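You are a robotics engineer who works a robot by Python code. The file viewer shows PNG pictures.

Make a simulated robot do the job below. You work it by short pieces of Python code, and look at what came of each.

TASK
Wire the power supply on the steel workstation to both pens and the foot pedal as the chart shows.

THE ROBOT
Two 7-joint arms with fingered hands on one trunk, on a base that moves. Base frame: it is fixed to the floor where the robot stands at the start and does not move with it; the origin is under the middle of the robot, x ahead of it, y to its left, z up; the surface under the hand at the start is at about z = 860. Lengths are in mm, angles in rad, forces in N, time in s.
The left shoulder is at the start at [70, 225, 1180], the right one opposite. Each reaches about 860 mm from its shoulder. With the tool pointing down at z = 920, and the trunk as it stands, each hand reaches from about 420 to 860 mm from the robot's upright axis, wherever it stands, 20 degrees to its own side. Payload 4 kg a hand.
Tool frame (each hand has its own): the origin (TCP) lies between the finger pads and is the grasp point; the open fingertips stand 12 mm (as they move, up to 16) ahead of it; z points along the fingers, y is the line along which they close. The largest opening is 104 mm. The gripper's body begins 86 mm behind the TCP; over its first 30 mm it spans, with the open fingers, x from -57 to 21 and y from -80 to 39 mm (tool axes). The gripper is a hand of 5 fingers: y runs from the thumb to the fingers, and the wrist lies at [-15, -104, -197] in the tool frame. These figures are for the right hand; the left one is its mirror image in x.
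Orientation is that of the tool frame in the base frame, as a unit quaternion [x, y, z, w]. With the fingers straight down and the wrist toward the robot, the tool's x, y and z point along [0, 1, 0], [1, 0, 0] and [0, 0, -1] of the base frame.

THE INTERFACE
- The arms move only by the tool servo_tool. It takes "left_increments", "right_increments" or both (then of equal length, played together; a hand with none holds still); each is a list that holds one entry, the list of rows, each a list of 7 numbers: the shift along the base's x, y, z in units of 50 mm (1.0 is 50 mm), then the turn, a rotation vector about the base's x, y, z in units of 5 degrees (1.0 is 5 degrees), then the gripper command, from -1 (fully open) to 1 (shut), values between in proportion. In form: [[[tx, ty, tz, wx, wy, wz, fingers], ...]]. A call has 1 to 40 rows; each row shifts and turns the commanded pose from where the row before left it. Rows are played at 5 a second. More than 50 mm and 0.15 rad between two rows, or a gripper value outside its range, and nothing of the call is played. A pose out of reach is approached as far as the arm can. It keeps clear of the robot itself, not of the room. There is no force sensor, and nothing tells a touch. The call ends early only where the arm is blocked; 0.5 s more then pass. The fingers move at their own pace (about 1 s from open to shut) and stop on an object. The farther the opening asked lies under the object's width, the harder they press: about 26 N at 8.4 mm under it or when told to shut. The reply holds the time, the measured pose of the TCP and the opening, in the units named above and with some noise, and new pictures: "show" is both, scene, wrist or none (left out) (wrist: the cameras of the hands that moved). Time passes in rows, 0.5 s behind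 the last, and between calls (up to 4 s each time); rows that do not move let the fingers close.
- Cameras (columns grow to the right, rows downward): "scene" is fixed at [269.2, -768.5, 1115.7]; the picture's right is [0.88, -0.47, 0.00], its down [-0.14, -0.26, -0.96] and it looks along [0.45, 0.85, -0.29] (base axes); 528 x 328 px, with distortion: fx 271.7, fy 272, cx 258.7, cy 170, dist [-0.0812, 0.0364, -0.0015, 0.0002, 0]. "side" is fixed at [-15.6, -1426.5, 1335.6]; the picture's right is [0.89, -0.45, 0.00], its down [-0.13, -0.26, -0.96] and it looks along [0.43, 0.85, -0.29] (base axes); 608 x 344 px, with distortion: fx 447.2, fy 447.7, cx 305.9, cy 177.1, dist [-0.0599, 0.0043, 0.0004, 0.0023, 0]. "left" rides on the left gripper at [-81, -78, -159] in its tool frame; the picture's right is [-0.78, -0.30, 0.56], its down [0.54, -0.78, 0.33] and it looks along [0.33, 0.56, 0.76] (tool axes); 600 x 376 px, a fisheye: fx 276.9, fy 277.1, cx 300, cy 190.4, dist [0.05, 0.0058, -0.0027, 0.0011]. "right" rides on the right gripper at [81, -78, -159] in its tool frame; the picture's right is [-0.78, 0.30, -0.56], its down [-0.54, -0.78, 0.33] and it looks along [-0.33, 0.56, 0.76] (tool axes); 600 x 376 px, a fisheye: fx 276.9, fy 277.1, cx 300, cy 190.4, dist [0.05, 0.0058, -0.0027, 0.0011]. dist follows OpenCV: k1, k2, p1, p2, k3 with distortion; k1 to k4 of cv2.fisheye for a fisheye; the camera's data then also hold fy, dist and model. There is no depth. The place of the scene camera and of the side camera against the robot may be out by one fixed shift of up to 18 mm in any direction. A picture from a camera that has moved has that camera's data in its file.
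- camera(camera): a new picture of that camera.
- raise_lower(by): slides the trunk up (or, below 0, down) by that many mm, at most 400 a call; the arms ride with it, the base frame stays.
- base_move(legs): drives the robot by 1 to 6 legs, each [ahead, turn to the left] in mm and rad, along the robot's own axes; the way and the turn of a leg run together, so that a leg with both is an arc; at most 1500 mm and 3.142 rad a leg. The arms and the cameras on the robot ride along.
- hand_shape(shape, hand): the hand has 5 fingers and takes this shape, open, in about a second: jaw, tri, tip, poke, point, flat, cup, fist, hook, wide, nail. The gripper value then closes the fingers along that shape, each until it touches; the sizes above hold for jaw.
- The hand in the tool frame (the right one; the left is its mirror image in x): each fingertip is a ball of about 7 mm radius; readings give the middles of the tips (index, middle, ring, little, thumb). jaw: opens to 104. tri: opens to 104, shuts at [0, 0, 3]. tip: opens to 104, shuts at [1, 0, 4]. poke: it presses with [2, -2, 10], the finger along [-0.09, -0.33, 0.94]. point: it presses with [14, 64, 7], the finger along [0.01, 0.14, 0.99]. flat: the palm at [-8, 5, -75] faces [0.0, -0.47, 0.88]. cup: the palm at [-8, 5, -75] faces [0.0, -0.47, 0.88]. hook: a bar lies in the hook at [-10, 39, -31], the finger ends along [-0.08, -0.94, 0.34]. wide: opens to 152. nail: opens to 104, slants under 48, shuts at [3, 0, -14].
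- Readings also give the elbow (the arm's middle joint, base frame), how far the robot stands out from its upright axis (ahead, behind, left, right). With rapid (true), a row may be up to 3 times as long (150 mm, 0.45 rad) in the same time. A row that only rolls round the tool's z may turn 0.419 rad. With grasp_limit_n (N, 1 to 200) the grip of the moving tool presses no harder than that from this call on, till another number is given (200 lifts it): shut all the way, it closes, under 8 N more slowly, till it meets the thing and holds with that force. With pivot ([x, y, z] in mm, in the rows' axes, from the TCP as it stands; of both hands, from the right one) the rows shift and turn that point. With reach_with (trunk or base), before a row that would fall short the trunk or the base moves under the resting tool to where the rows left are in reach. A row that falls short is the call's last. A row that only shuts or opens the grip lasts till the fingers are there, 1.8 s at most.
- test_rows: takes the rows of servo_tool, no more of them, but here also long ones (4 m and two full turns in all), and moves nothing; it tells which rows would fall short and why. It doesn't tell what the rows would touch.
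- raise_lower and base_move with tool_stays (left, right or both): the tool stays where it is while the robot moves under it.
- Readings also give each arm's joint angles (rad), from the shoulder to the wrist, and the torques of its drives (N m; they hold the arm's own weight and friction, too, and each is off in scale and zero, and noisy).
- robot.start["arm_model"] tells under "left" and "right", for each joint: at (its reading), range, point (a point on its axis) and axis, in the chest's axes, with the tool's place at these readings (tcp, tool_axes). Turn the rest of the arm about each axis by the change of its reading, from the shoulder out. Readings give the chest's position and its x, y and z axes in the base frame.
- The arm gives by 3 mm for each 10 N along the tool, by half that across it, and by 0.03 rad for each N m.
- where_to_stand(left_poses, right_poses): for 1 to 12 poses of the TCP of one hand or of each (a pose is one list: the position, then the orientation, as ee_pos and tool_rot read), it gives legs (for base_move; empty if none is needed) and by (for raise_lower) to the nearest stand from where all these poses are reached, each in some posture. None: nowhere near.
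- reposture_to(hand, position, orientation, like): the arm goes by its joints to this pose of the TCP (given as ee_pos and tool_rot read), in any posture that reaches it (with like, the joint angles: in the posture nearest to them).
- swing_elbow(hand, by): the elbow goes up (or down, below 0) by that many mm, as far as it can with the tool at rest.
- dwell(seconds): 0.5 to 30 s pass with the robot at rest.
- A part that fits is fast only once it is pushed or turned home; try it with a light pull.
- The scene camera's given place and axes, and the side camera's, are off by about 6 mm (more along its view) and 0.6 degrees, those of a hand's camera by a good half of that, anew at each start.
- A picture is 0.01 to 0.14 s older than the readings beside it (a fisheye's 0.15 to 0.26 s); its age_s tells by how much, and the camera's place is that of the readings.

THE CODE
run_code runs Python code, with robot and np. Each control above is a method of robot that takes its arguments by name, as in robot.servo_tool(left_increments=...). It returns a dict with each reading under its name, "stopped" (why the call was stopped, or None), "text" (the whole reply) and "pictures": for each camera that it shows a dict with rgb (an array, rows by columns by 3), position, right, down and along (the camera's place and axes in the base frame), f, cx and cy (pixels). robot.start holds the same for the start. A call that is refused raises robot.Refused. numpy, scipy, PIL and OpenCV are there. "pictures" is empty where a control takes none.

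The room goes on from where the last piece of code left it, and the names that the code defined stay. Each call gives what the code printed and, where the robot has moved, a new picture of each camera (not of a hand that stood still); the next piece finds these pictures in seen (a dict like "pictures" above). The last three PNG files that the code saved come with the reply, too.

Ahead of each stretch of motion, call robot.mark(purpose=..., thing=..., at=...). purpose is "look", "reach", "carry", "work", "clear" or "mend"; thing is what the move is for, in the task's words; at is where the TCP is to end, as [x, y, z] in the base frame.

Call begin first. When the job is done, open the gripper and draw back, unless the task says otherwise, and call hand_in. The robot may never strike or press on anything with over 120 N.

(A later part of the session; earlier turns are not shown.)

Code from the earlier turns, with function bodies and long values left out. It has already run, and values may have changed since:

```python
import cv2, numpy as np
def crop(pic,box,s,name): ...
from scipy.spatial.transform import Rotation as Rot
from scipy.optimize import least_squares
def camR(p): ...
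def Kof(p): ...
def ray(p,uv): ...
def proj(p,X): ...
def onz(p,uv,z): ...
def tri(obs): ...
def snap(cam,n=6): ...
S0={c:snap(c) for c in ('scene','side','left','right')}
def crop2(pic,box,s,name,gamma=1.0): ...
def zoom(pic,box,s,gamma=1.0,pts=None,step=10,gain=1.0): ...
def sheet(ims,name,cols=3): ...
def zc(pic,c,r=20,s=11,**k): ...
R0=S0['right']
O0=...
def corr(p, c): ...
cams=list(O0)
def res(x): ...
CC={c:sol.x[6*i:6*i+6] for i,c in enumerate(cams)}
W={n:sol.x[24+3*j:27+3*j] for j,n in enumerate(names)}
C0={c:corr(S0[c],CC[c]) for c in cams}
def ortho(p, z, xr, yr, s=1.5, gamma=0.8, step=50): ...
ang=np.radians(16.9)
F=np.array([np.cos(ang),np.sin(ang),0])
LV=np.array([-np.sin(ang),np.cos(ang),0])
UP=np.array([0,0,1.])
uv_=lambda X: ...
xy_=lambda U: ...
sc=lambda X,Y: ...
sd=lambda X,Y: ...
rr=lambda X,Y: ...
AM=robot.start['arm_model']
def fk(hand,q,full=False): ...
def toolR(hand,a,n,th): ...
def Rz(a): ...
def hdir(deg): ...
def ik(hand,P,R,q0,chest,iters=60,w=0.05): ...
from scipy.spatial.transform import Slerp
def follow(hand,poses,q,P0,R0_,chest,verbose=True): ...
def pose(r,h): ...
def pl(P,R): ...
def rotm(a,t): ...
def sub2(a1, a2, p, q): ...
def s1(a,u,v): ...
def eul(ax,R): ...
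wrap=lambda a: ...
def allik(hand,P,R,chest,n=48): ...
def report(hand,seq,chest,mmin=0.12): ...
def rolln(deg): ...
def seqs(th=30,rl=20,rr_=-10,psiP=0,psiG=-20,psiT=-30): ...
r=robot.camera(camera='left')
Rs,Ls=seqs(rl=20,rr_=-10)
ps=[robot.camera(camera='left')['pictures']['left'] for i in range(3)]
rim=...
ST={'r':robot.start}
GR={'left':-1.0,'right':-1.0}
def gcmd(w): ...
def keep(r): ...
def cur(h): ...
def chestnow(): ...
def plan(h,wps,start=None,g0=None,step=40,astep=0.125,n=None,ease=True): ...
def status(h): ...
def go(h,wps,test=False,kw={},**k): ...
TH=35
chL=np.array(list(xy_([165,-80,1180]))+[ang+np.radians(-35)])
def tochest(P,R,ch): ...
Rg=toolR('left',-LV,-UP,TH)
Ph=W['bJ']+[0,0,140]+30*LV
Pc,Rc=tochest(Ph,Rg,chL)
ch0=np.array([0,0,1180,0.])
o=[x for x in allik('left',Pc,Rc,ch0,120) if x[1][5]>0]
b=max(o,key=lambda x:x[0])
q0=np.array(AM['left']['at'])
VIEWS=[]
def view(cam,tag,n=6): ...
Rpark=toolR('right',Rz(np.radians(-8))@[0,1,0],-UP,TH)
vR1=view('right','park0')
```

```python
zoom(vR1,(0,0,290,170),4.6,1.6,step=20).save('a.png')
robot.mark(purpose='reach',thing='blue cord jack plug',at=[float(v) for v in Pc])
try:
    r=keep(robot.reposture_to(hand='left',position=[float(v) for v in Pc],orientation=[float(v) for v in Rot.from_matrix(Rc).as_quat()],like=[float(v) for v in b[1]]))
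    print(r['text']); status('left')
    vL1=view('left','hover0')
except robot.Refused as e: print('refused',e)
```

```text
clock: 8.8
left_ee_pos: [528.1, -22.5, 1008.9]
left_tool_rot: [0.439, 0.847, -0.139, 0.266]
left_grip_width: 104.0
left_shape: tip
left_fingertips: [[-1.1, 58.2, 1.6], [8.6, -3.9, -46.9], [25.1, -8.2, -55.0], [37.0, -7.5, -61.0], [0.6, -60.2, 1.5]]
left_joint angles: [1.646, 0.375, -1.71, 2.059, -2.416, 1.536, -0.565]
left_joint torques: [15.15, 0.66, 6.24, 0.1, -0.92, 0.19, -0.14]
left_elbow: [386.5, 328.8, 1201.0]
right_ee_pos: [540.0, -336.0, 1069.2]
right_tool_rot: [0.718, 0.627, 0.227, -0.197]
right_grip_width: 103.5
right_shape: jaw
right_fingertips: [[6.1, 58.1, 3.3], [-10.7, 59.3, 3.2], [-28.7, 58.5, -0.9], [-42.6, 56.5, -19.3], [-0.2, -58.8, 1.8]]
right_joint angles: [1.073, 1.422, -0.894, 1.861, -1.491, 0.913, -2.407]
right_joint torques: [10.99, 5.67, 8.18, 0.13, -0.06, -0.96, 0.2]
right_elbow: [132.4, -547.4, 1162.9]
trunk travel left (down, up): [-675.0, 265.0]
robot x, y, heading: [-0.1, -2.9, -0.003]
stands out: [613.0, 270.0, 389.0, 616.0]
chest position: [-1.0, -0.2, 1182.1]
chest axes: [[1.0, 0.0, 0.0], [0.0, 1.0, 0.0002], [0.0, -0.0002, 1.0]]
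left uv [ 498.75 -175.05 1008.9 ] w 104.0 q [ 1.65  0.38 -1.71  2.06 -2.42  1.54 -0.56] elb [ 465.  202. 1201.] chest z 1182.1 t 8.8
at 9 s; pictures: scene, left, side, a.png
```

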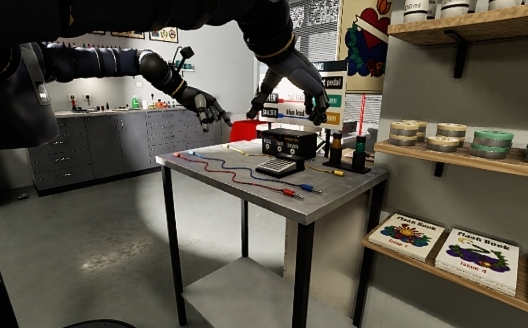

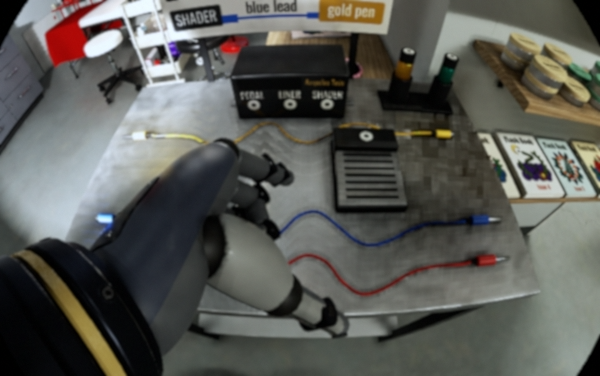

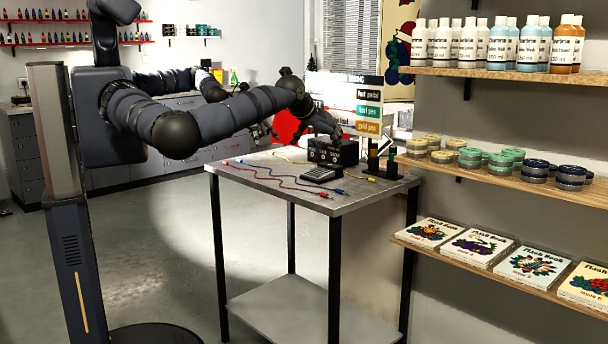

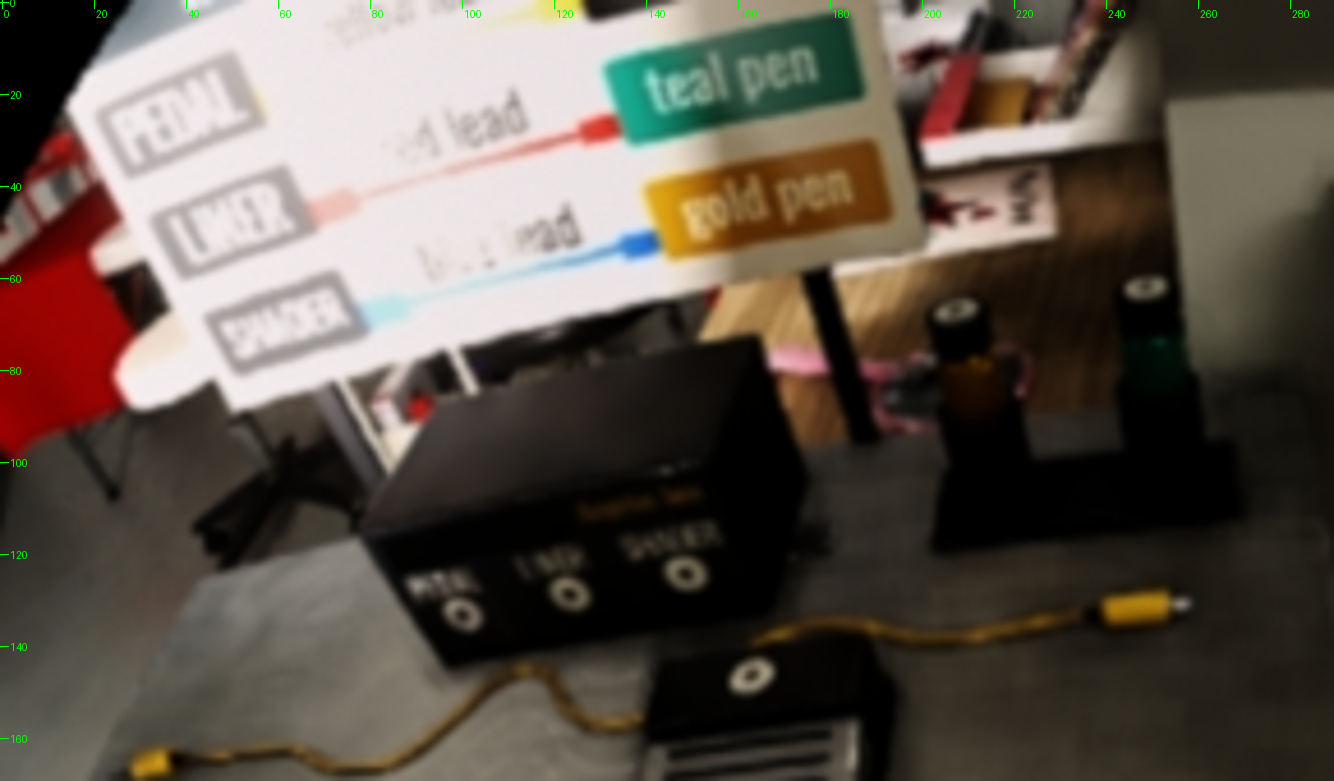

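```python
robot.mark(purpose='reach',thing='blue cord jack plug',at=[float(v) for v in Ph])
r=keep(robot.base_move(legs=[[184,-0.316]])); print(r['text']); status('left'); status('right')
vL2=view('left','hover1'); vR2=view('right','park1')
```

```text
clock: 10.9
left_ee_pos: [673.5, -213.8, 1010.4]
left_tool_rot: [0.568, 0.766, -0.179, 0.241]
left_grip_width: 104.0
left_shape: tip
left_fingertips: [[-1.1, 58.2, 1.6], [8.6, -3.9, -46.9], [25.1, -8.2, -55.0], [37.0, -7.5, -61.0], [0.6, -60.2, 1.5]]
left_joint angles: [1.644, 0.377, -1.71, 2.061, -2.416, 1.536, -0.565]
left_joint torques: [14.82, 0.06, 6.07, -0.27, -0.94, 0.15, -0.06]
left_elbow: [648.2, 164.0, 1198.8]
right_ee_pos: [587.6, -514.4, 1070.0]
right_tool_rot: [0.809, 0.505, 0.255, -0.159]
right_grip_width: 103.5
right_shape: jaw
right_fingertips: [[6.1, 58.1, 3.3], [-10.7, 59.3, 3.2], [-28.7, 58.5, -0.9], [-42.6, 56.5, -19.3], [-0.2, -58.8, 1.8]]
right_joint angles: [1.073, 1.424, -0.894, 1.862, -1.489, 0.913, -2.407]
right_joint torques: [10.27, 5.12, 8.03, 0.11, -0.19, -1.14, 0.18]
right_elbow: [132.4, -591.0, 1162.2]
trunk travel left (down, up): [-677.0, 263.0]
robot x, y, heading: [180.4, -31.7, -0.317]
stands out: [611.0, 270.0, 390.0, 616.0]
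chest position: [177.6, -26.8, 1181.2]
chest axes: [[0.9502, -0.3115, 0.0009], [0.3115, 0.9502, -0.0003], [-0.0007, 0.0005, 1.0]]
left uv [ 582.26 -400.35 1010.4 ] w 104.0 q [ 1.64  0.38 -1.71  2.06 -2.42  1.54 -0.56] elb [ 668.  -32. 1199.] chest z 1181.2 t 10.9
right uv [ 412.69 -663.   1070.  ] w 103.5 q [ 1.07  1.42 -0.89  1.86 -1.49  0.91 -2.41] elb [ -45. -604. 1162.] chest z 1181.2 t 10.9
at 11 s; pictures: scene, right, left, side
```

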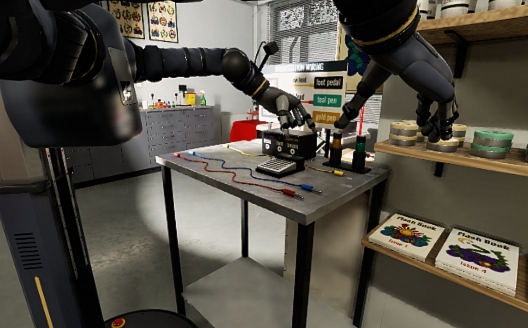

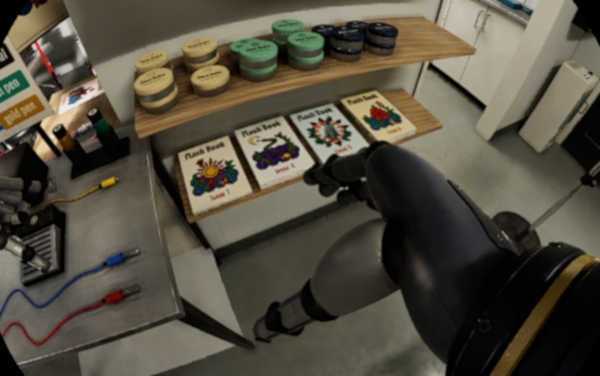

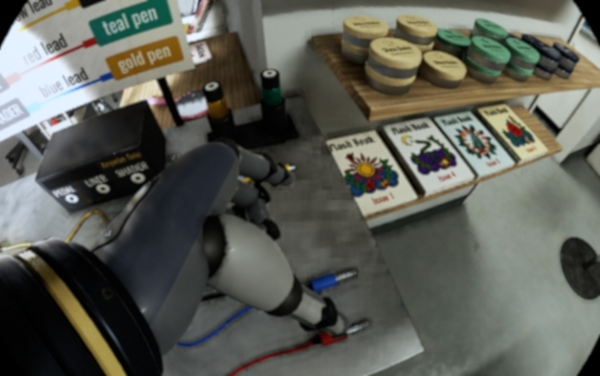

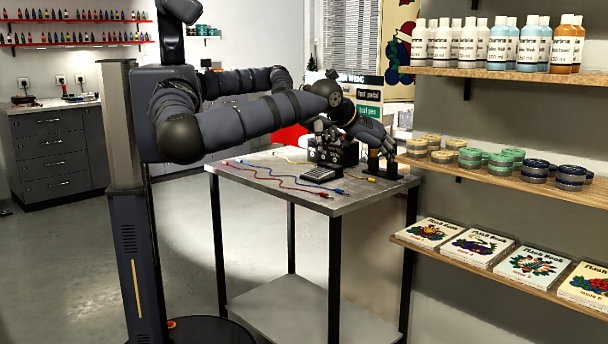

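```python
from scipy.ndimage import gaussian_filter
def rays(p,U,V):
    if p['model']=='fisheye':
        x=(U-p['cx'])/p['f']; y=(V-p['cy'])/p['fy']; td=np.hypot(x,y)+1e-12; t=td.copy(); k=p['dist']
        for i in range(15): t=td/(1+k[0]*t**2+k[1]*t**4+k[2]*t**6+k[3]*t**8)
        d=np.stack([x/td*np.sin(t),y/td*np.sin(t),np.cos(t)],-1)
    else:
        n=cv2.undistortPoints(np.stack([U,V],-1).reshape(-1,1,2).astype(float),Kof(p),np.array(p['dist'])).reshape(U.shape+(2,))
        d=np.concatenate([n,np.ones(U.shape+(1,))],-1); d/=np.linalg.norm(d,axis=-1,keepdims=True)
    return d@camR(p).T
def ringfit(p,X,nrm,Ro,ri,occl=None,show=None,search=4,free=False):
    e1=np.cross(nrm,LV if abs(nrm@LV)<.9 else F); e1/=np.linalg.norm(e1); e2=np.cross(nrm,e1)
    c=proj(p,X); circ=proj(p,X+Ro*(np.outer(np.cos(np.arange(24)*np.pi/12),e1)+np.outer(np.sin(np.arange(24)*np.pi/12),e2)))
    rad=int(np.abs(circ-c).max()+6+search); x0,y0=int(round(c[0]))-rad,int(round(c[1]))-rad; n=2*rad+1; ss=4
    H,Wd=p['rgb'].shape[:2]
    if not(3<c[0]<Wd-3 and 3<c[1]<H-3): return None
    U,V=np.meshgrid(x0+(np.arange(n*ss)+.5)/ss-.5,y0+(np.arange(n*ss)+.5)/ss-.5)
    uu,vv=np.meshgrid(x0+np.arange(n),y0+np.arange(n)); ok=(uu>=0)&(uu<Wd)&(vv>=0)&(vv<H)
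    I=np.asarray(p['rgb'],float)[np.clip(vv,0,H-1),np.clip(uu,0,Wd-1)].min(-1); I=(I/255)**1.0
    if occl is not None: ok&=~occl(uu,vv)
    d=rays(p,U,V); o=np.array(p['position']); t=((X-o)@nrm)/(d@nrm); Q=o+d*t[...,None]-X; A=Q@e1;B=Q@e2
    def comps(a,b,Ro,ri,sg):
        rho=np.hypot(A-a,B-b); g=np.hypot(*np.gradient(rho))+1e-6
        f=lambda R:gaussian_filter(np.clip((R-rho)/g+.5,0,1),sg*ss).reshape(n,ss,n,ss).mean((1,3))
        return f(Ro),f(ri)
    def fit(x,m):
        d1,d2=comps(x[0],x[1],x[2],x[3],abs(x[4])); M=np.c_[np.ones(m.sum()),d1[m],d2[m]]
        k=np.linalg.lstsq(M,I[m],rcond=None)[0]; return M@k-I[m],k
    d1,d2=comps(0,0,Ro,ri,1.0); best=None; m0=(d1>0.02)
    T=d1-d2
    for du in range(-search,search+1):
        for dv in range(-search,search+1):
            m=np.roll(m0,(dv,du),(0,1))&ok; a=np.roll(T,(dv,du),(0,1))[m]; s=np.corrcoef(a,I[m])[0,1] if m.sum()>10 else -1
            if best is None or s>best[0]: best=(s,du,dv)
    oo,dd=ray(p,c+best[1:]); Q0=oo+dd*((X-oo)@nrm)/(dd@nrm)-X; x=np.array([Q0@e1,Q0@e2,Ro,ri,1.0])
    for it in range(2):
        m=(comps(x[0],x[1],x[2],x[3],1.0)[0]>0.04)&ok
        s=least_squares(lambda y:np.r_[fit(y,m)[0],(y[2]-Ro)*(0.01 if free else .3),(y[3]-ri)*(0.01 if free else .3)],x,diff_step=None,x_scale=[1,1,1,1,.3],loss='soft_l1',f_scale=0.04,max_nfev=25); x=s.x
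    Xc=X+x[0]*e1+x[1]*e2; rr,k=fit(x,m)
    return dict(uv=proj(p,Xc),Ro=x[2],ri=x[3],sg=x[4],rms=np.sqrt(np.mean(rr**2))/max(k[1],1e-3),X=Xc)
NR={'sP':-F,'sL':-F,'sS':-F,'ped':UP,'gold':UP,'teal':UP}
def cv(p): return corr(p,CC[p['cam']])
VIEWS[:0]=[S0['left'],S0['right']]
for p in VIEWS:
    for n in NR:
        f=ringfit(cv(p),W[n],NR[n],11 if n[0] in 'sp' else 10,3.3,free=True)
        if f: print(p['cam'],p['tag'],n,f['uv'],f['uv']-proj(cv(p),W[n]),'Ro %.1f ri %.1f sg %.2f rms %.3f'%(f['Ro'],f['ri'],f['sg'],f['rms']))
```

```text
left start sP [421.64  52.56] [-0.39 -0.49] Ro 8.6 ri 6.7 sg 2.40 rms 0.008
left start sL [439.65  32.84] [-0.1  -0.23] Ro 10.8 ri 1.8 sg 1.39 rms 0.068
left start sS [455.91  14.57] [-0.08 -0.4 ] Ro 9.5 ri 6.1 sg 1.40 rms 0.030
left start ped [504.56   7.99] [0.26 0.09] Ro 10.4 ri 3.4 sg 1.24 rms 0.022
right start sP [166.67  55.02] [ 0.03 -0.52] Ro 9.7 ri 4.6 sg 1.57 rms 0.067
right start sL [196.96  67.72] [-0.03 -0.07] Ro 10.3 ri 4.4 sg 1.05 rms 0.065
right start sS [226.57  80.29] [ 0.03 -0.18] Ro 10.6 ri 3.6 sg 1.16 rms 0.084
right start ped [245.3  121.35] [-0.14  0.06] Ro 10.2 ri 3.0 sg 1.03 rms 0.025
right start gold [311.01  67.16] [ 0.2  -0.14] Ro 9.1 ri 4.5 sg 1.06 rms 0.045
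right start teal [342.34  85.63] [ 0.23 -0.12] Ro 8.4 ri 4.8 sg 0.82 rms 0.132
right park0 sP [100.05 132.98] [-1.51 -0.46] Ro 10.4 ri 3.2 sg 1.18 rms 0.111
right park0 sL [123.36 128.66] [-1.44 -0.21] Ro 10.5 ri 2.8 sg 0.99 rms 0.078
right park0 sS [148.57 124.28] [-1.51 -0.21] Ro 10.4 ri 3.7 sg 0.88 rms 0.074
right park0 ped [162.93 146.67] [-1.41 -0.07] Ro 10.1 ri 3.4 sg 0.94 rms 0.033
right park0 gold [207.27  66.99] [-1.25 -0.36] Ro 8.8 ri 5.7 sg 1.12 rms 0.029
right park0 teal [248.6   62.12] [-1.04 -0.24] Ro 9.0 ri 5.5 sg 1.21 rms 0.015
left hover0 sP [253.43 104.28] [-1.94 -2.7 ] Ro 8.1 ri 6.6 sg 1.74 rms 0.014
left hover0 sL [289.81 103.45] [-2.01 -2.92] Ro 9.7 ri 4.8 sg 1.49 rms 0.074
left hover0 sS [326.76 103.54] [-1.98 -3.28] Ro 9.4 ri 5.2 sg 1.42 rms 0.066
left hover0 ped [365.95 135.62] [-1.93 -3.15] Ro 10.2 ri 3.2 sg 1.24 rms 0.029
left hover0 gold [408.49  50.5 ] [-2.32 -3.68] Ro 9.7 ri 4.1 sg 1.12 rms 0.034
left hover0 teal [451.61  55.88] [-2.14 -3.89] Ro 7.7 ri 4.3 sg 0.64 rms 0.124
left hover1 sP [ 71.08 198.05] [-1.93  0.33] Ro 11.2 ri 2.7 sg 1.20 rms 0.078
left hover1 sL [102.45 187.97] [-2.06  0.21] Ro 10.5 ri 4.1 sg 1.19 rms 0.089
left hover1 sS [137.35 177.45] [-2.45  0.04] Ro 10.6 ri 3.9 sg 1.19 rms 0.066
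left hover1 ped [174.84 198.5 ] [  3.12 -14.76] Ro 11.0 ri 3.3 sg 14.58 rms 2.746
left hover1 gold [211.05  85.73] [-3.04 -0.62] Ro 9.7 ri 4.0 sg 1.20 rms 0.040
left hover1 teal [269.18  72.71] [-2.85 -1.31] Ro 8.7 ri 4.3 sg 1.10 rms 0.117
right park1 sL [  6.16 209.72] [0.25 2.73] Ro 17.5 ri 7.6 sg 0.58 rms 0.497
right park1 sS [ 15.85 205.91] [-9.7   8.86] Ro 11.2 ri 3.1 sg 2.76 rms 25.341
right park1 ped [ 33.5  219.47] [-3.06  0.81] Ro 10.1 ri 1.5 sg 0.86 rms 0.059
right park1 gold [ 64.25 116.95] [  4.71 -10.01] Ro 87.0 ri 3.8 sg 5.23 rms 0.002
right park1 teal [ 92.  111.5] [-2.97  0.65] Ro 9.4 ri 4.8 sg 0.98 rms 0.039
at 11 s; pictures: none, as the robot has not moved
```

```python
SG={'left':1.25,'right':1.0,'scene':0.5,'side':0.5}
def ringfit(p,X,nrm,occl=None,search=4,Ro=10.3,ri=3.3,dbg=None):
    side=abs(nrm[2])<.5
    e1=LV.copy(); e2=UP.copy() if side else F.copy()
    c=proj(p,X); H,Wd=p['rgb'].shape[:2]
    if not(6<c[0]<Wd-6 and 6<c[1]<H-6): return None
    circ=proj(p,X+Ro*(np.outer(np.cos(np.arange(24)*np.pi/12),e1)+np.outer(np.sin(np.arange(24)*np.pi/12),e2)))
    rad=int(np.abs(circ-c).max()+6+search); x0,y0=int(round(c[0]))-rad,int(round(c[1]))-rad; n=2*rad+1; ss=3
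    U,V=np.meshgrid(x0+(np.arange(n*ss)+.5)/ss-.5,y0+(np.arange(n*ss)+.5)/ss-.5)
    uu,vv=np.meshgrid(x0+np.arange(n),y0+np.arange(n)); ok=(uu>=0)&(uu<Wd)&(vv>=0)&(vv<H)
    I=np.asarray(p['rgb'],float)[np.clip(vv,0,H-1),np.clip(uu,0,Wd-1)].mean(-1)/255
    if occl is not None: ok&=~occl(uu,vv)
    d=rays(p,U,V); o=np.array(p['position']); t=((X-o)@nrm)/(d@nrm); Q=o+d*t[...,None]-X; A=Q@e1;B=Q@e2
    sg=SG[p['cam']]
    def bl(sd):
        g=np.hypot(*np.gradient(sd))+1e-6
        return gaussian_filter(np.clip(sd/g+.5,0,1),sg*ss).reshape(n,ss,n,ss).mean((1,3))
    def comps(a,b):
        rho=np.hypot(A-a,B-b); return [bl(Ro-rho),bl(ri-rho)]+([bl(B-b-13)] if side else [])
    def fit(x,m):
        cs=comps(x[0],x[1]); M=np.c_[np.ones(m.sum()),np.array([q[m] for q in cs]).T]
        k=np.linalg.lstsq(M,I[m],rcond=None)[0]; return M@k-I[m],k
    cs=comps(0,0); best=None; m0=(cs[0]>0.02); T=cs[0]-cs[1]
    for du in range(-search,search+1):
        for dv in range(-search,search+1):
            m=np.roll(m0,(dv,du),(0,1))&ok; a=np.roll(T,(dv,du),(0,1))[m]; s=np.corrcoef(a,I[m])[0,1] if m.sum()>10 else -1
            if best is None or s>best[0]: best=(s,du,dv)
    oo,dd=ray(p,c+best[1:]); Q0=oo+dd*((X-oo)@nrm)/(dd@nrm)-X; x=np.array([Q0@e1,Q0@e2])
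    for it in range(2):
        cs=comps(*x); m=(cs[0]>0.05)&ok
        if side: m&=cs[2]<0.25
        if m.sum()<12: return None
        x=least_squares(lambda y:fit(y,m)[0],x,loss='soft_l1',f_scale=0.03,max_nfev=25).x
    Xc=X+x[0]*e1+x[1]*e2; rr,k=fit(x,m)
    return dict(uv=proj(p,Xc),rms=np.sqrt(np.mean(rr**2))/max(k[1],1e-3),X=Xc,k=k)
def addrings(p,which=None,search=4,occl=None,maxrms=0.15):
    p.setdefault('obs',{})
    for n in (which or NR):
        f=ringfit(cv(p),W[n],NR[n],search=search,occl=occl)
        if f:
            good=f['rms']<maxrms
            print(p['cam'],p['tag'],n,f['uv'],f['uv']-proj(cv(p),W[n]),'rms %.3f'%f['rms'],'' if good else 'REJ')
            if good: p['obs'][n]=f['uv']
for p in VIEWS:
    p['obs']={}; addrings(p,[n for n in NR if not(p['tag']=='hover1' and n=='ped') and not (p['tag']=='park1' and n not in('teal','ped'))])
for c in ('scene','side'):
    p=S0[c];p['cam']=c;p['tag']='start';p['obs']={n:np.array(O0[c][n]) for n in NR}
FIX=[S0['scene'],S0['side']]
def cv(p):
    q=corr(p,CC[p['cam']])
    if 'dv' in p:
        d=p['dv']; Rd=Rot.from_rotvec(d[3:]).as_matrix(); q['position']=p['tcp']+d[:3]+Rd@(q['position']-p['tcp'])
        q['right'],q['down'],q['along']=(Rd@camR(q)).T
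    return q
def BA(sp=0.35,sr=0.0012,verbose=True):
    vs=[p for p in VIEWS if p.get('obs')]; hv=[p for p in vs if p['cam'] in('left','right')]; vs=vs+FIX
    cnt={}
    for p in vs:
        for n in p['obs']: cnt[n]=cnt.get(n,0)+1
    ns=sorted(n for n in cnt if cnt[n]>1); nv=len(hv)
    def unpack(x):
        for i,c in enumerate(cams): CC[c]=x[6*i:6*i+6].copy()
        for i,p in enumerate(hv): p['dv']=x[24+6*i:30+6*i].copy()
        for j,n in enumerate(ns): W[n]=x[24+6*nv+3*j:27+6*nv+3*j].copy()
    def res(x):
        unpack(x); r=[]
        for p in vs:
            k=[n for n in p['obs'] if n in ns]
            if k: r+=list(((proj(cv(p),[W[n] for n in k])-np.array([p['obs'][n] for n in k]))/(0.2 if p['cam'] in('left','right') else 0.4)).ravel())
        for c in cams: r+=list(CC[c][:3]/(2.0 if c in('left','right') else 10))+list(CC[c][3:]/(0.004 if c in('left','right') else 0.007))
        for p in hv: r+=list(p['dv'][:3]/sp)+list(p['dv'][3:]/sr)
        r+=list((W['sP']+W['sS']-2*W['sL'])/0.1)+[(W['sP'][2]-W['sS'][2])/0.1,(W['gold'][2]-W['teal'][2])/0.1]
        return np.array(r)
    x0=np.concatenate([CC[c] for c in cams]+[p.get('dv',np.zeros(6)) for p in hv]+[W[n] for n in ns])
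    s=least_squares(res,x0,x_scale=np.r_[np.tile([1,1,1,.003,.003,.003],4+nv),np.ones(3*len(ns))],loss='soft_l1',f_scale=2); unpack(s.x)
    sd=np.sqrt(np.diag(np.linalg.inv(s.jac.T@s.jac)))
    print('cost',round(s.cost,1),'n',len(s.fun)-len(s.x))
    for i,c in enumerate(cams[:2]): print(c,CC[c][:3],np.degrees(CC[c][3:]),'+-',sd[6*i:6*i+3],np.degrees(sd[6*i+3:6*i+6]))
    for j,n in enumerate(ns): print(n,uv_(W[n]),'+-',sd[24+6*nv+3*j:27+6*nv+3*j])
    if verbose:
        for p in hv[-verbose if verbose>1 else 0:]: print(p['cam'],p['tag'],p['dv'][:3],np.degrees(p['dv'][3:]),{n:tuple(np.round(proj(cv(p),W[n])-p['obs'][n],1).tolist()) for n in p['obs'] if n in ns})
BA()
```

```text
left start sP [422.04  53.05] [-0.  0.] rms 0.055 
left start sL [439.76  33.07] [ 0. -0.] rms 0.025 
left start sS [455.99  14.98] [ 0. -0.] rms 0.037 
left start ped [504.3    7.89] [0. 0.] rms 0.041 
right start sP [166.64  55.54] [0. 0.] rms 0.086 
right start sL [197.    67.78] [-0.  0.] rms 0.048 
right start sS [226.54  80.47] [-0. -0.] rms 0.047 
right start ped [245.44 121.29] [-0.  0.] rms 0.037 
right start gold [310.81  67.29] [0. 0.] rms 0.098 
right start teal [342.1   85.75] [0. 0.] rms 0.139 
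right park0 sP [100.14 133.19] [-1.43 -0.25] rms 0.043 
right park0 sL [123.41 128.77] [-1.39 -0.1 ] rms 0.039 
right park0 sS [148.58 124.29] [-1.49 -0.21] rms 0.035 
right park0 ped [162.94 146.64] [-1.4  -0.09] rms 0.033 
right park0 gold [207.22  66.87] [-1.3  -0.48] rms 0.090 
right park0 teal [248.57  62.07] [-1.07 -0.28] rms 0.041 
left hover0 sP [253.4 104.4] [-1.97 -2.58] rms 0.047 
left hover0 sL [289.82 103.65] [-2.   -2.73] rms 0.036 
left hover0 sS [326.74 103.73] [-2.   -3.08] rms 0.038 
left hover0 ped [365.94 135.61] [-1.93 -3.16] rms 0.029 
left hover0 gold [408.51  50.4 ] [-2.29 -3.79] rms 0.055 
left hover0 teal [451.59  55.27] [-2.16 -4.49] rms 0.207 REJ
left hover1 sP [ 71.18 198.15] [-1.83  0.43] rms 0.042 
left hover1 sL [102.52 188.08] [-1.98  0.32] rms 0.050 
left hover1 sS [137.4  177.53] [-2.4   0.12] rms 0.049 
left hover1 gold [210.97  85.66] [-3.12 -0.69] rms 0.052 
left hover1 teal [269.26  72.45] [-2.77 -1.58] rms 0.205 REJ
right park1 ped [ 33.5  219.47] [-3.06  0.81] rms 0.054 
right park1 teal [ 91.94 111.44] [-3.03  0.59] rms 0.069 
cost 20.2 n 65
right [-1.09 -0.69 -0.22] [ 0.21  0.18 -0.08] +- [1.19 1.48 1.36] [0.15 0.11 0.1 ]
left [-2.07  0.5  -0.91] [-0.34 -0.17 -0.06] +- [1.14 1.36 1.28] [0.16 0.13 0.08]
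gold [ 852.93 -349.65  977.31] +- [1.56 0.98 1.16]
ped [ 709.29 -263.03  906.36] +- [1.33 0.96 1.16]
sL [ 791.82 -147.82  899.32] +- [1.29 1.   1.3 ]
sP [791.52 -86.12 899.32] +- [1.29 1.04 1.3 ]
sS [ 792.11 -209.53  899.32] +- [1.32 0.99 1.3 ]
teal [ 853.21 -433.35  977.32] +- [1.67 1.05 1.16]
left start [ 0.17 -0.06  0.16] [-0.06 -0.07  0.04] {'sP': (0.1, -0.0), 'sL': (0.0, 0.0), 'sS': (-0.1, -0.1), 'ped': (-0.1, -0.0)}
right start [0.02 0.13 0.28] [ 0.04 -0.08  0.03] {'sP': (-0.1, -0.2), 'sL': (-0.1, 0.0), 'sS': (-0.0, 0.0), 'ped': (0.0, 0.1), 'gold': (0.1, -0.2), 'teal': (0.1, 0.0)}
right park0 [-0.14  0.3  -0.18] [-0.    0.07  0.08] {'sP': (0.0, -0.0), 'sL': (0.0, -0.1), 'sS': (-0.0, 0.0), 'ped': (-0.1, -0.1), 'gold': (0.0, 0.2), 'teal': (-0.2, 0.1)}
left hover0 [-0.31 -0.32 -0.57] [-0.03  0.18 -0.06] {'sP': (0.0, 0.1), 'sL': (0.0, 0.1), 'sS': (0.0, 0.1), 'ped': (0.0, -0.0), 'gold': (0.1, 0.1)}
left hover1 [0.19 0.16 0.32] [ 0.04 -0.05 -0.  ] {'sP': (0.0, -0.0), 'sL': (-0.0, 0.0), 'sS': (-0.0, -0.1), 'gold': (-0.1, -0.1)}
right park1 [ 0.06 -0.23 -0.09] [-0.04  0.01 -0.06] {'ped': (0.0, 0.1), 'teal': (0.2, -0.1)}
at 11 s; pictures: none, as the robot has not moved
```

```python
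_ls=least_squares
def least_squares(f,x0,**k):
    x0=np.array(x0,float); xs=k.get('x_scale',1.0)
    off=np.ones_like(x0)*(np.array(xs,float) if not isinstance(xs,str) else 1.0)-x0
    s=_ls(lambda y:f(y-off),x0+off,**k); s.x=s.x-off; return s
for p in VIEWS[:2]: addrings(p)
BA()
ims=[]
for p,ns_ in ((vL2,['bJ','rJ']),(vL1,['bJ','rJ','yR','yJ']),(vR1,['bJ','rJ','yR'])):
    for n in ns_: c=proj(cv(p),W[n]); ims.append(zc(p,(int(c[0])+4,int(c[1])),r=32,s=7,gamma=0.8))
sheet(ims,'a.png')
```

```text
left start sP [421.88  52.81] [-0.24 -0.22] rms 0.051 
left start sL [439.79  33.05] [ 0.01 -0.04] rms 0.024 
left start sS [456.03  14.75] [ 0.1  -0.12] rms 0.029 
left start ped [504.57   7.98] [0.38 0.13] rms 0.021 
right start sP [166.62  55.24] [ 0.02 -0.14] rms 0.076 
right start sL [196.89  67.81] [-0.05  0.01] rms 0.042 
right start sS [226.48  80.42] [-0.03 -0.06] rms 0.043 
right start ped [245.3  121.35] [-0.17 -0.07] rms 0.026 
right start gold [311.07  67.15] [0.18 0.02] rms 0.080 
right start teal [342.41  85.45] [ 0.26 -0.31] rms 0.141 
cost 20.6 n 65
right [-0.49 -0.8   0.37] [ 0.22  0.08 -0.11] +- [1.17 1.49 1.36] [0.15 0.11 0.1 ]
left [-2.4   0.25 -1.16] [-0.4  -0.17 -0.04] +- [1.15 1.38 1.29] [0.17 0.13 0.08]
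gold [ 852.74 -349.44  977.5 ] +- [1.58 0.96 1.16]
ped [ 709.19 -262.76  906.34] +- [1.35 0.94 1.16]
sL [ 791.85 -147.49  899.42] +- [1.31 0.99 1.3 ]
sP [791.68 -85.74 899.42] +- [1.31 1.03 1.3 ]
sS [ 792.04 -209.24  899.42] +- [1.34 0.97 1.3 ]
teal [ 853.35 -433.04  977.5 ] +- [1.69 1.03 1.16]
left start [ 0.17 -0.06  0.12] [-0.07 -0.05  0.06] {'sP': (0.2, 0.1), 'sL': (0.0, -0.1), 'sS': (-0.0, -0.0), 'ped': (-0.2, -0.2)}
right start [0.09 0.11 0.24] [ 0.05 -0.07  0.02] {'sP': (-0.1, -0.0), 'sL': (-0.0, -0.1), 'sS': (0.0, -0.0), 'ped': (0.1, 0.1), 'gold': (0.0, -0.1), 'teal': (-0.0, 0.1)}
right park0 [-0.18  0.3  -0.17] [-0.01  0.06  0.09] {'sP': (0.1, -0.1), 'sL': (0.0, -0.1), 'sS': (-0.0, 0.1), 'ped': (-0.1, 0.0), 'gold': (0.0, 0.2), 'teal': (-0.2, 0.0)}
left hover0 [-0.35 -0.27 -0.5 ] [-0.02  0.15 -0.06] {'sP': (-0.0, 0.0), 'sL': (0.0, 0.1), 'sS': (0.0, 0.1), 'ped': (-0.0, 0.1), 'gold': (0.1, 0.1)}
left hover1 [0.2  0.14 0.33] [ 0.04 -0.06 -0.01] {'sP': (0.0, -0.1), 'sL': (-0.0, 0.0), 'sS': (-0.0, -0.0), 'gold': (-0.1, -0.1)}
right park1 [ 0.05 -0.23 -0.08] [-0.05  0.01 -0.06] {'ped': (0.0, 0.1), 'teal': (0.1, -0.1)}
at 11 s; pictures: a.png
```

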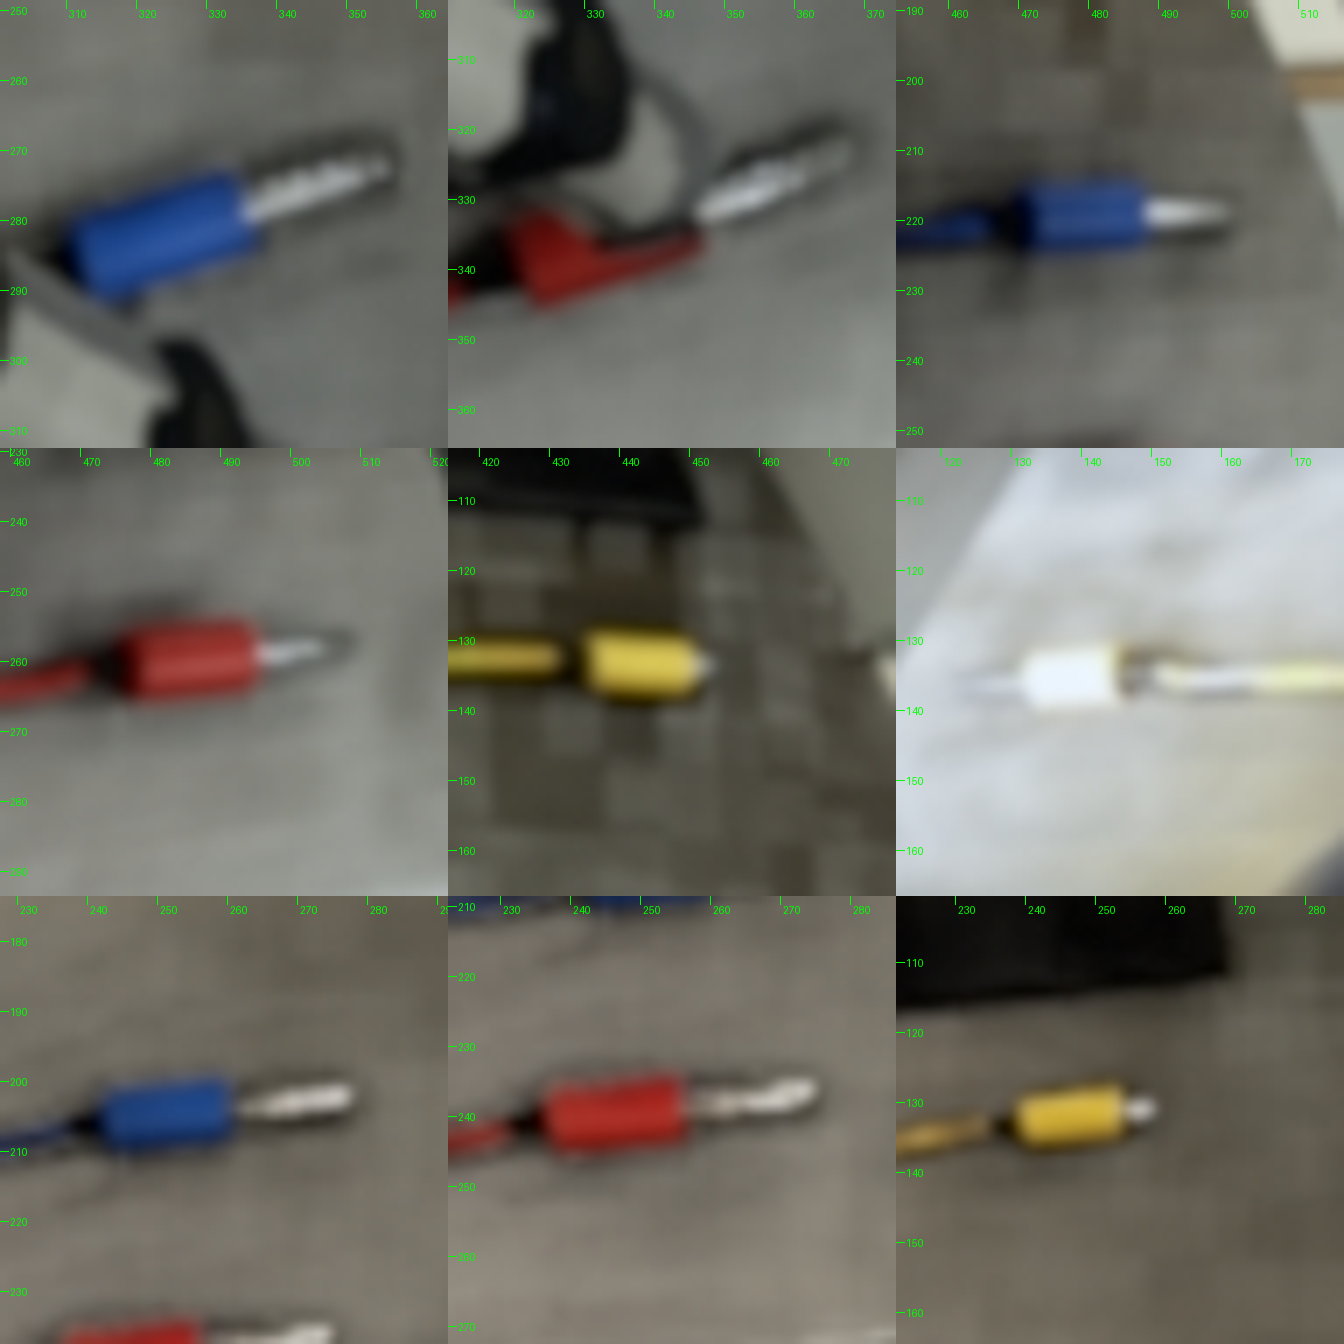

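```python
def chroma(rgb,col):
    a=np.asarray(rgb,float)/255; R,G,B=a[...,0],a[...,1],a[...,2]
    return {'b':B-R,'r':R-G,'y':(R+G)/2-B}[col]
class Patch:
    def __init__(s,p,X,col,rad=None,occl=None,ss=3):
        c=proj(p,X); dist=np.linalg.norm(X-p['position']); rad=rad or int(20*p['f']/dist*1.25+7)
        x0,y0=int(round(c[0]))-rad,int(round(c[1]))-rad; n=2*rad+1; H,Wd=p['rgb'].shape[:2]
        U,V=np.meshgrid(x0+(np.arange(n*ss)+.5)/ss-.5,y0+(np.arange(n*ss)+.5)/ss-.5)
        uu,vv=np.meshgrid(x0+np.arange(n),y0+np.arange(n)); s.ok=(uu>=0)&(uu<Wd)&(vv>=0)&(vv<H)
        if occl is not None: s.ok&=~occl(uu,vv)
        s.rgb=np.asarray(p['rgb'],float)[np.clip(vv,0,H-1),np.clip(uu,0,Wd-1)]; s.I=chroma(s.rgb,col)
        s.d=rays(p,U,V); s.o=np.array(p['position']); s.n=n;s.ss=ss;s.sg=SG[p['cam']];s.p=p;s.g=dist/p['f']/ss; s.m=None; s.uu=uu;s.vv=vv
    def bl(s,a): return gaussian_filter(a,s.sg*s.ss).reshape(s.n,s.ss,s.n,s.ss).mean((1,3))
    def alpha(s,X,a,r,L):
        w=X-s.o; c=np.cross(s.d,a); sn=np.linalg.norm(c,axis=-1); dd=(c@w)/sn; cs=s.d@a
        t0=((s.d@w)*cs-w@a)/sn**2; th=t0-np.sqrt(np.clip(r*r-dd*dd,0,None))*cs/sn
        return np.clip((r-np.abs(dd))/s.g+.5,0,1)*np.clip((L/2-np.abs(th))*sn/s.g+.5,0,1),dd/r,th/L
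    def setmask(s,X,a,r,L): s.m=(s.bl(s.alpha(X,a,r+1.5,L+2)[0])>0.03)&s.ok
    def res(s,X,a,r,L):
        al,u,t=s.alpha(X,a,r,L); M=np.c_[np.ones(s.m.sum()),s.bl(al)[s.m],s.bl(al*u)[s.m],s.bl(al*u*u)[s.m]]
        k=np.linalg.lstsq(np.r_[M,[[0,0,0,0.7]]],np.r_[s.I[s.m],0],rcond=None)[0]; s.k=k
        return (M@k-s.I[s.m])/max(s.I[s.m].max(),0.05)
def cylmulti(ps,X,a,col,r=7.5,L=30,freeshape=True,occl=None):
    pt=[Patch(cv(p),X,col) for p in ps]; b=np.cross(UP,a); b/=np.linalg.norm(b)
    un=lambda x:(X+x[:3],(a+x[3]/30*b)/np.linalg.norm(a+x[3]/30*b),r+x[4]*freeshape,L+x[5]*freeshape)
    x=np.zeros(6)
    for it in range(3):
        for q in pt: q.setmask(*un(x))
        x=least_squares(lambda y:np.concatenate([q.res(*un(y)) for q in pt]+[y[4:]*1e-3]),x,max_nfev=20,loss='soft_l1',f_scale=0.1).x
    return un(x),[round(float(np.std(q.res(*un(x)))),3) for q in pt]
def cyl2d(p,X,a,col,r,L,occl=None):
    pc=cv(p); q=Patch(pc,X,col,occl=occl); d=X-pc['position']; d/=np.linalg.norm(d); e1=np.cross(d,a);e1/=np.linalg.norm(e1); e2=np.cross(d,e1); x=np.zeros(3)
    un=lambda x:(X+x[0]*e1+x[1]*e2,(a+x[2]/30*e1)/np.linalg.norm(a+x[2]/30*e1),r,L)
    for it in range(3):
        q.setmask(*un(x)); x=least_squares(lambda y:q.res(*un(y)),x,max_nfev=20,loss='soft_l1',f_scale=0.1).x
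    return proj(pc,un(x)[0]),float(np.std(q.res(*un(x)))),un(x)
AX={}
for n,ps,a in (('bJ',[R0,vR1,vL1,vL2,vR2],-LV),('rJ',[R0,vR1,vL1,vR2],-LV),('yR',[R0,vR1,vL1,vR2],-LV)):
    (X,aa,r_,L_),e=cylmulti(ps,W[n]+xy_([0,4,4]),a,n[0]); print(n,uv_(X),uv_(aa),r_,L_,e); W[n]=X;AX[n]=aa
```

```text
bJ [ 585.56 -423.48  869.78] [ 0.02 -1.    0.  ] 8.842170108949116 29.179772814273754 [0.06, 0.073, 0.047, 0.045, 0.062]
rJ [ 524.52 -413.93  870.88] [ 0.01 -1.    0.  ] 7.536128702917131 29.111431265696325 [0.041, 0.064, 0.041, 0.061]
yR [ 762.29 -417.77  869.71] [ 0.01 -1.    0.  ] 7.4656370054752506 28.938571619756775 [0.032, 0.029, 0.027, 0.032]
at 11 s; pictures: none, as the robot has not moved
```

```python
PR,PL=7.5,29.5
def addplug(p,n,occl=None):
    uv,e,u=cyl2d(p,W[n],AX[n],n[0],PR,PL,occl); print(p['cam'],p['tag'],n,uv,uv-proj(cv(p),W[n]),round(e,3),uv_(u[1])); p.setdefault('obs',{})[n]=uv
for n,ps in (('bJ',[R0,vR1,vL1,vL2,vR2]),('rJ',[R0,vR1,vL1,vR2]),('yR',[R0,vR1,vL1,vR2])):
    for p in ps: addplug(p,n)
for c in ('scene','side'):
    for n in ('bJ','rJ','yR'): S0[c]['obs'][n]=np.array(O0[c][n])
BA()
Rg=toolR('left',AX['bJ'],-UP,TH); RS=toolR('left',F,rolln(15),TH)
go('left',[(W['bJ']+[0,0,5],Rg,.3),(W['bJ']+[0,0,90],Rg,1),(W['sS']-90*F+[0,0,50],RS,1),(W['sS']-20*F,RS,1)],test=True)
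```

```text
right start bJ [304.59 214.29] [ 0.41 -0.44] 0.046 [ 0.03 -1.    0.01]
right park0 bJ [251.73 204.88] [ 0.42 -0.53] 0.052 [ 0.01 -1.   -0.  ]
left hover0 bJ [477.93 219.76] [ 0.57 -0.75] 0.046 [ 0.01 -1.   -0.  ]
left hover1 bJ [323.2  282.43] [0.27 0.81] 0.045 [ 0.01 -1.   -0.  ]
right park1 bJ [115.53 259.17] [-0.76 -0.16] 0.049 [ 0.01 -1.   -0.  ]
right start rJ [298.4  244.44] [-0.05 -0.03] 0.043 [ 0.02 -1.    0.01]
right park0 rJ [247.04 239.69] [0.66 0.1 ] 0.035 [ 0.01 -1.    0.  ]
left hover0 rJ [483.81 259.96] [-0.15 -0.2 ] 0.034 [-0. -1. -0.]
right park1 rJ [114.9  296.15] [-0.55  0.32] 0.031 [-0. -1. -0.]
right start yR [306.12 139.25] [-0.03  0.24] 0.028 [ 0.03 -1.    0.01]
right park0 yR [246.77 132.03] [-0.05 -0.05] 0.034 [ 0.02 -1.    0.01]
left hover0 yR [441.59 133.31] [-0.06 -0.08] 0.027 [ 0.01 -1.   -0.  ]
right park1 yR [109.01 181.76] [0.1  0.18] 0.03 [ 0.   -1.   -0.01]
cost 33.4 n 94
right [-1.47  0.14  1.25] [ 0.3   0.15 -0.03] +- [1.01 1.38 1.28] [0.13 0.09 0.08]
left [-2.67  0.06 -0.22] [-0.38 -0.12 -0.03] +- [0.96 1.27 1.22] [0.14 0.11 0.07]
bJ [ 585.43 -423.48  871.2 ] +- [1.3  0.9  1.09]
gold [ 852.42 -349.8   977.4 ] +- [1.53 0.95 1.14]
ped [ 709.4  -263.09  905.92] +- [1.36 0.94 1.15]
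rJ [ 524.53 -413.67  870.66] +- [1.25 0.91 1.11]
sL [ 792.46 -148.    898.86] +- [1.33 0.97 1.27]
sP [792.34 -86.27 898.86] +- [1.32 1.01 1.27]
sS [ 792.58 -209.73  898.87] +- [1.35 0.96 1.27]
teal [ 852.83 -433.32  977.4 ] +- [1.63 0.99 1.14]
yR [ 761.69 -417.89  869.79] +- [1.51 0.95 1.17]
left start [ 0.17 -0.08  0.14] [-0.07 -0.06  0.05] {'sP': (0.2, 0.1), 'sL': (-0.0, -0.1), 'sS': (-0.0, 0.0), 'ped': (-0.2, -0.1)}
right start [0.08 0.03 0.39] [ 0.05 -0.08  0.  ] {'sP': (-0.1, -0.1), 'sL': (0.0, -0.2), 'sS': (0.0, -0.1), 'ped': (0.1, 0.0), 'gold': (-0.0, -0.1), 'teal': (-0.1, 0.2), 'bJ': (0.1, 0.2), 'rJ': (0.0, -0.0), 'yR': (-0.0, -0.1)}
right park0 [-0.2   0.8  -0.22] [-0.01  0.09  0.02] {'sP': (0.1, 0.0), 'sL': (0.1, -0.0), 'sS': (0.1, 0.1), 'ped': (0.0, 0.1), 'gold': (0.0, 0.1), 'teal': (-0.1, -0.1), 'bJ': (-0.2, 0.0), 'rJ': (-0.3, -0.0), 'yR': (0.1, 0.1)}
left hover0 [-0.77 -0.38 -0.4 ] [-0.01  0.16 -0.15] {'sP': (0.0, 0.0), 'sL': (0.0, 0.0), 'sS': (-0.0, 0.1), 'ped': (-0.0, 0.0), 'gold': (0.0, 0.0), 'bJ': (-0.0, 0.1), 'rJ': (0.1, 0.0), 'yR': (0.0, 0.1)}
left hover1 [0.55 0.17 0.21] [ 0.03 -0.05  0.04] {'sP': (-0.1, -0.1), 'sL': (-0.1, 0.1), 'sS': (0.0, 0.1), 'gold': (0.0, -0.0), 'bJ': (-0.0, -0.3)}
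right park1 [ 0.04 -0.38 -0.12] [-0.05 -0.02  0.01] {'ped': (-0.1, 0.1), 'teal': (0.1, -0.1), 'bJ': (0.1, -0.0), 'rJ': (0.2, -0.0), 'yR': (-0.2, 0.0)}
22 every row is in reach
left fingertips at the last pose, as now bent (base frame): [[787.0, 78.0, 880.0], [767.0, 18.0, 930.0], [752.0, 9.0, 928.0], [739.0, 4.0, 926.0], [819.0, -32.0, 910.0]]
at 11 s; pictures: scene, side
```

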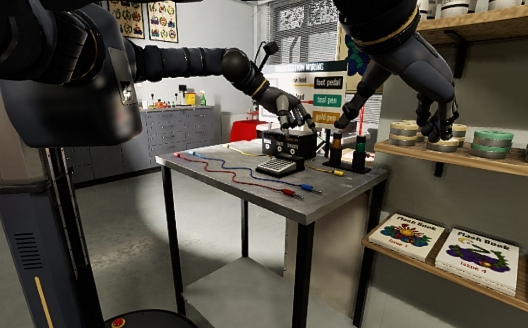

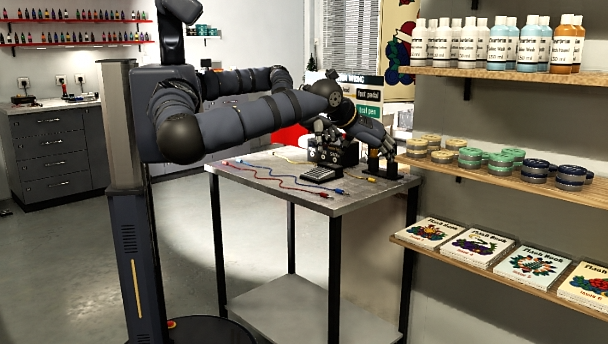

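```python
def gp(h,X,R,zc_=4.5): return X-R@np.array([-1 if h=='left' else 1,0,zc_])
robot.mark(purpose='reach',thing='blue cord jack plug',at=[float(v) for v in gp('left',W['bJ'],Rg)])
r=go('left',[(gp('left',W['bJ'],Rg)+[0,0,28],Rg,gcmd(34))],step=30)
print(r['left_fingertips'])
vL3=view('left','pre_bJ')
zoom(vL3,(220,160,400,320),7,0.8,pts=proj(cv(vL3),list(vL3['tcp']+vL3['tips']@vL3['R'].T)+[W['bJ']])).save('a.png')
```

```text
left uv [ 587.22 -421.2   899.8 ] w 33.8 q [ 1.45  0.29 -1.86  1.9  -2.65  1.44 -0.47] elb [ 658.  -57. 1139.] chest z 1181.9 t 12.6
  miss [ 1.84 -1.11 -2.51] [0.2  0.12 0.  ]
[[1.0, 20.7, 3.2], [8.1, -4.5, -48.4], [25.8, -7.6, -55.7], [36.4, -7.6, -62.7], [-0.5, -23.8, 2.9]]
at 13 s; pictures: scene, left, side, a.png
```

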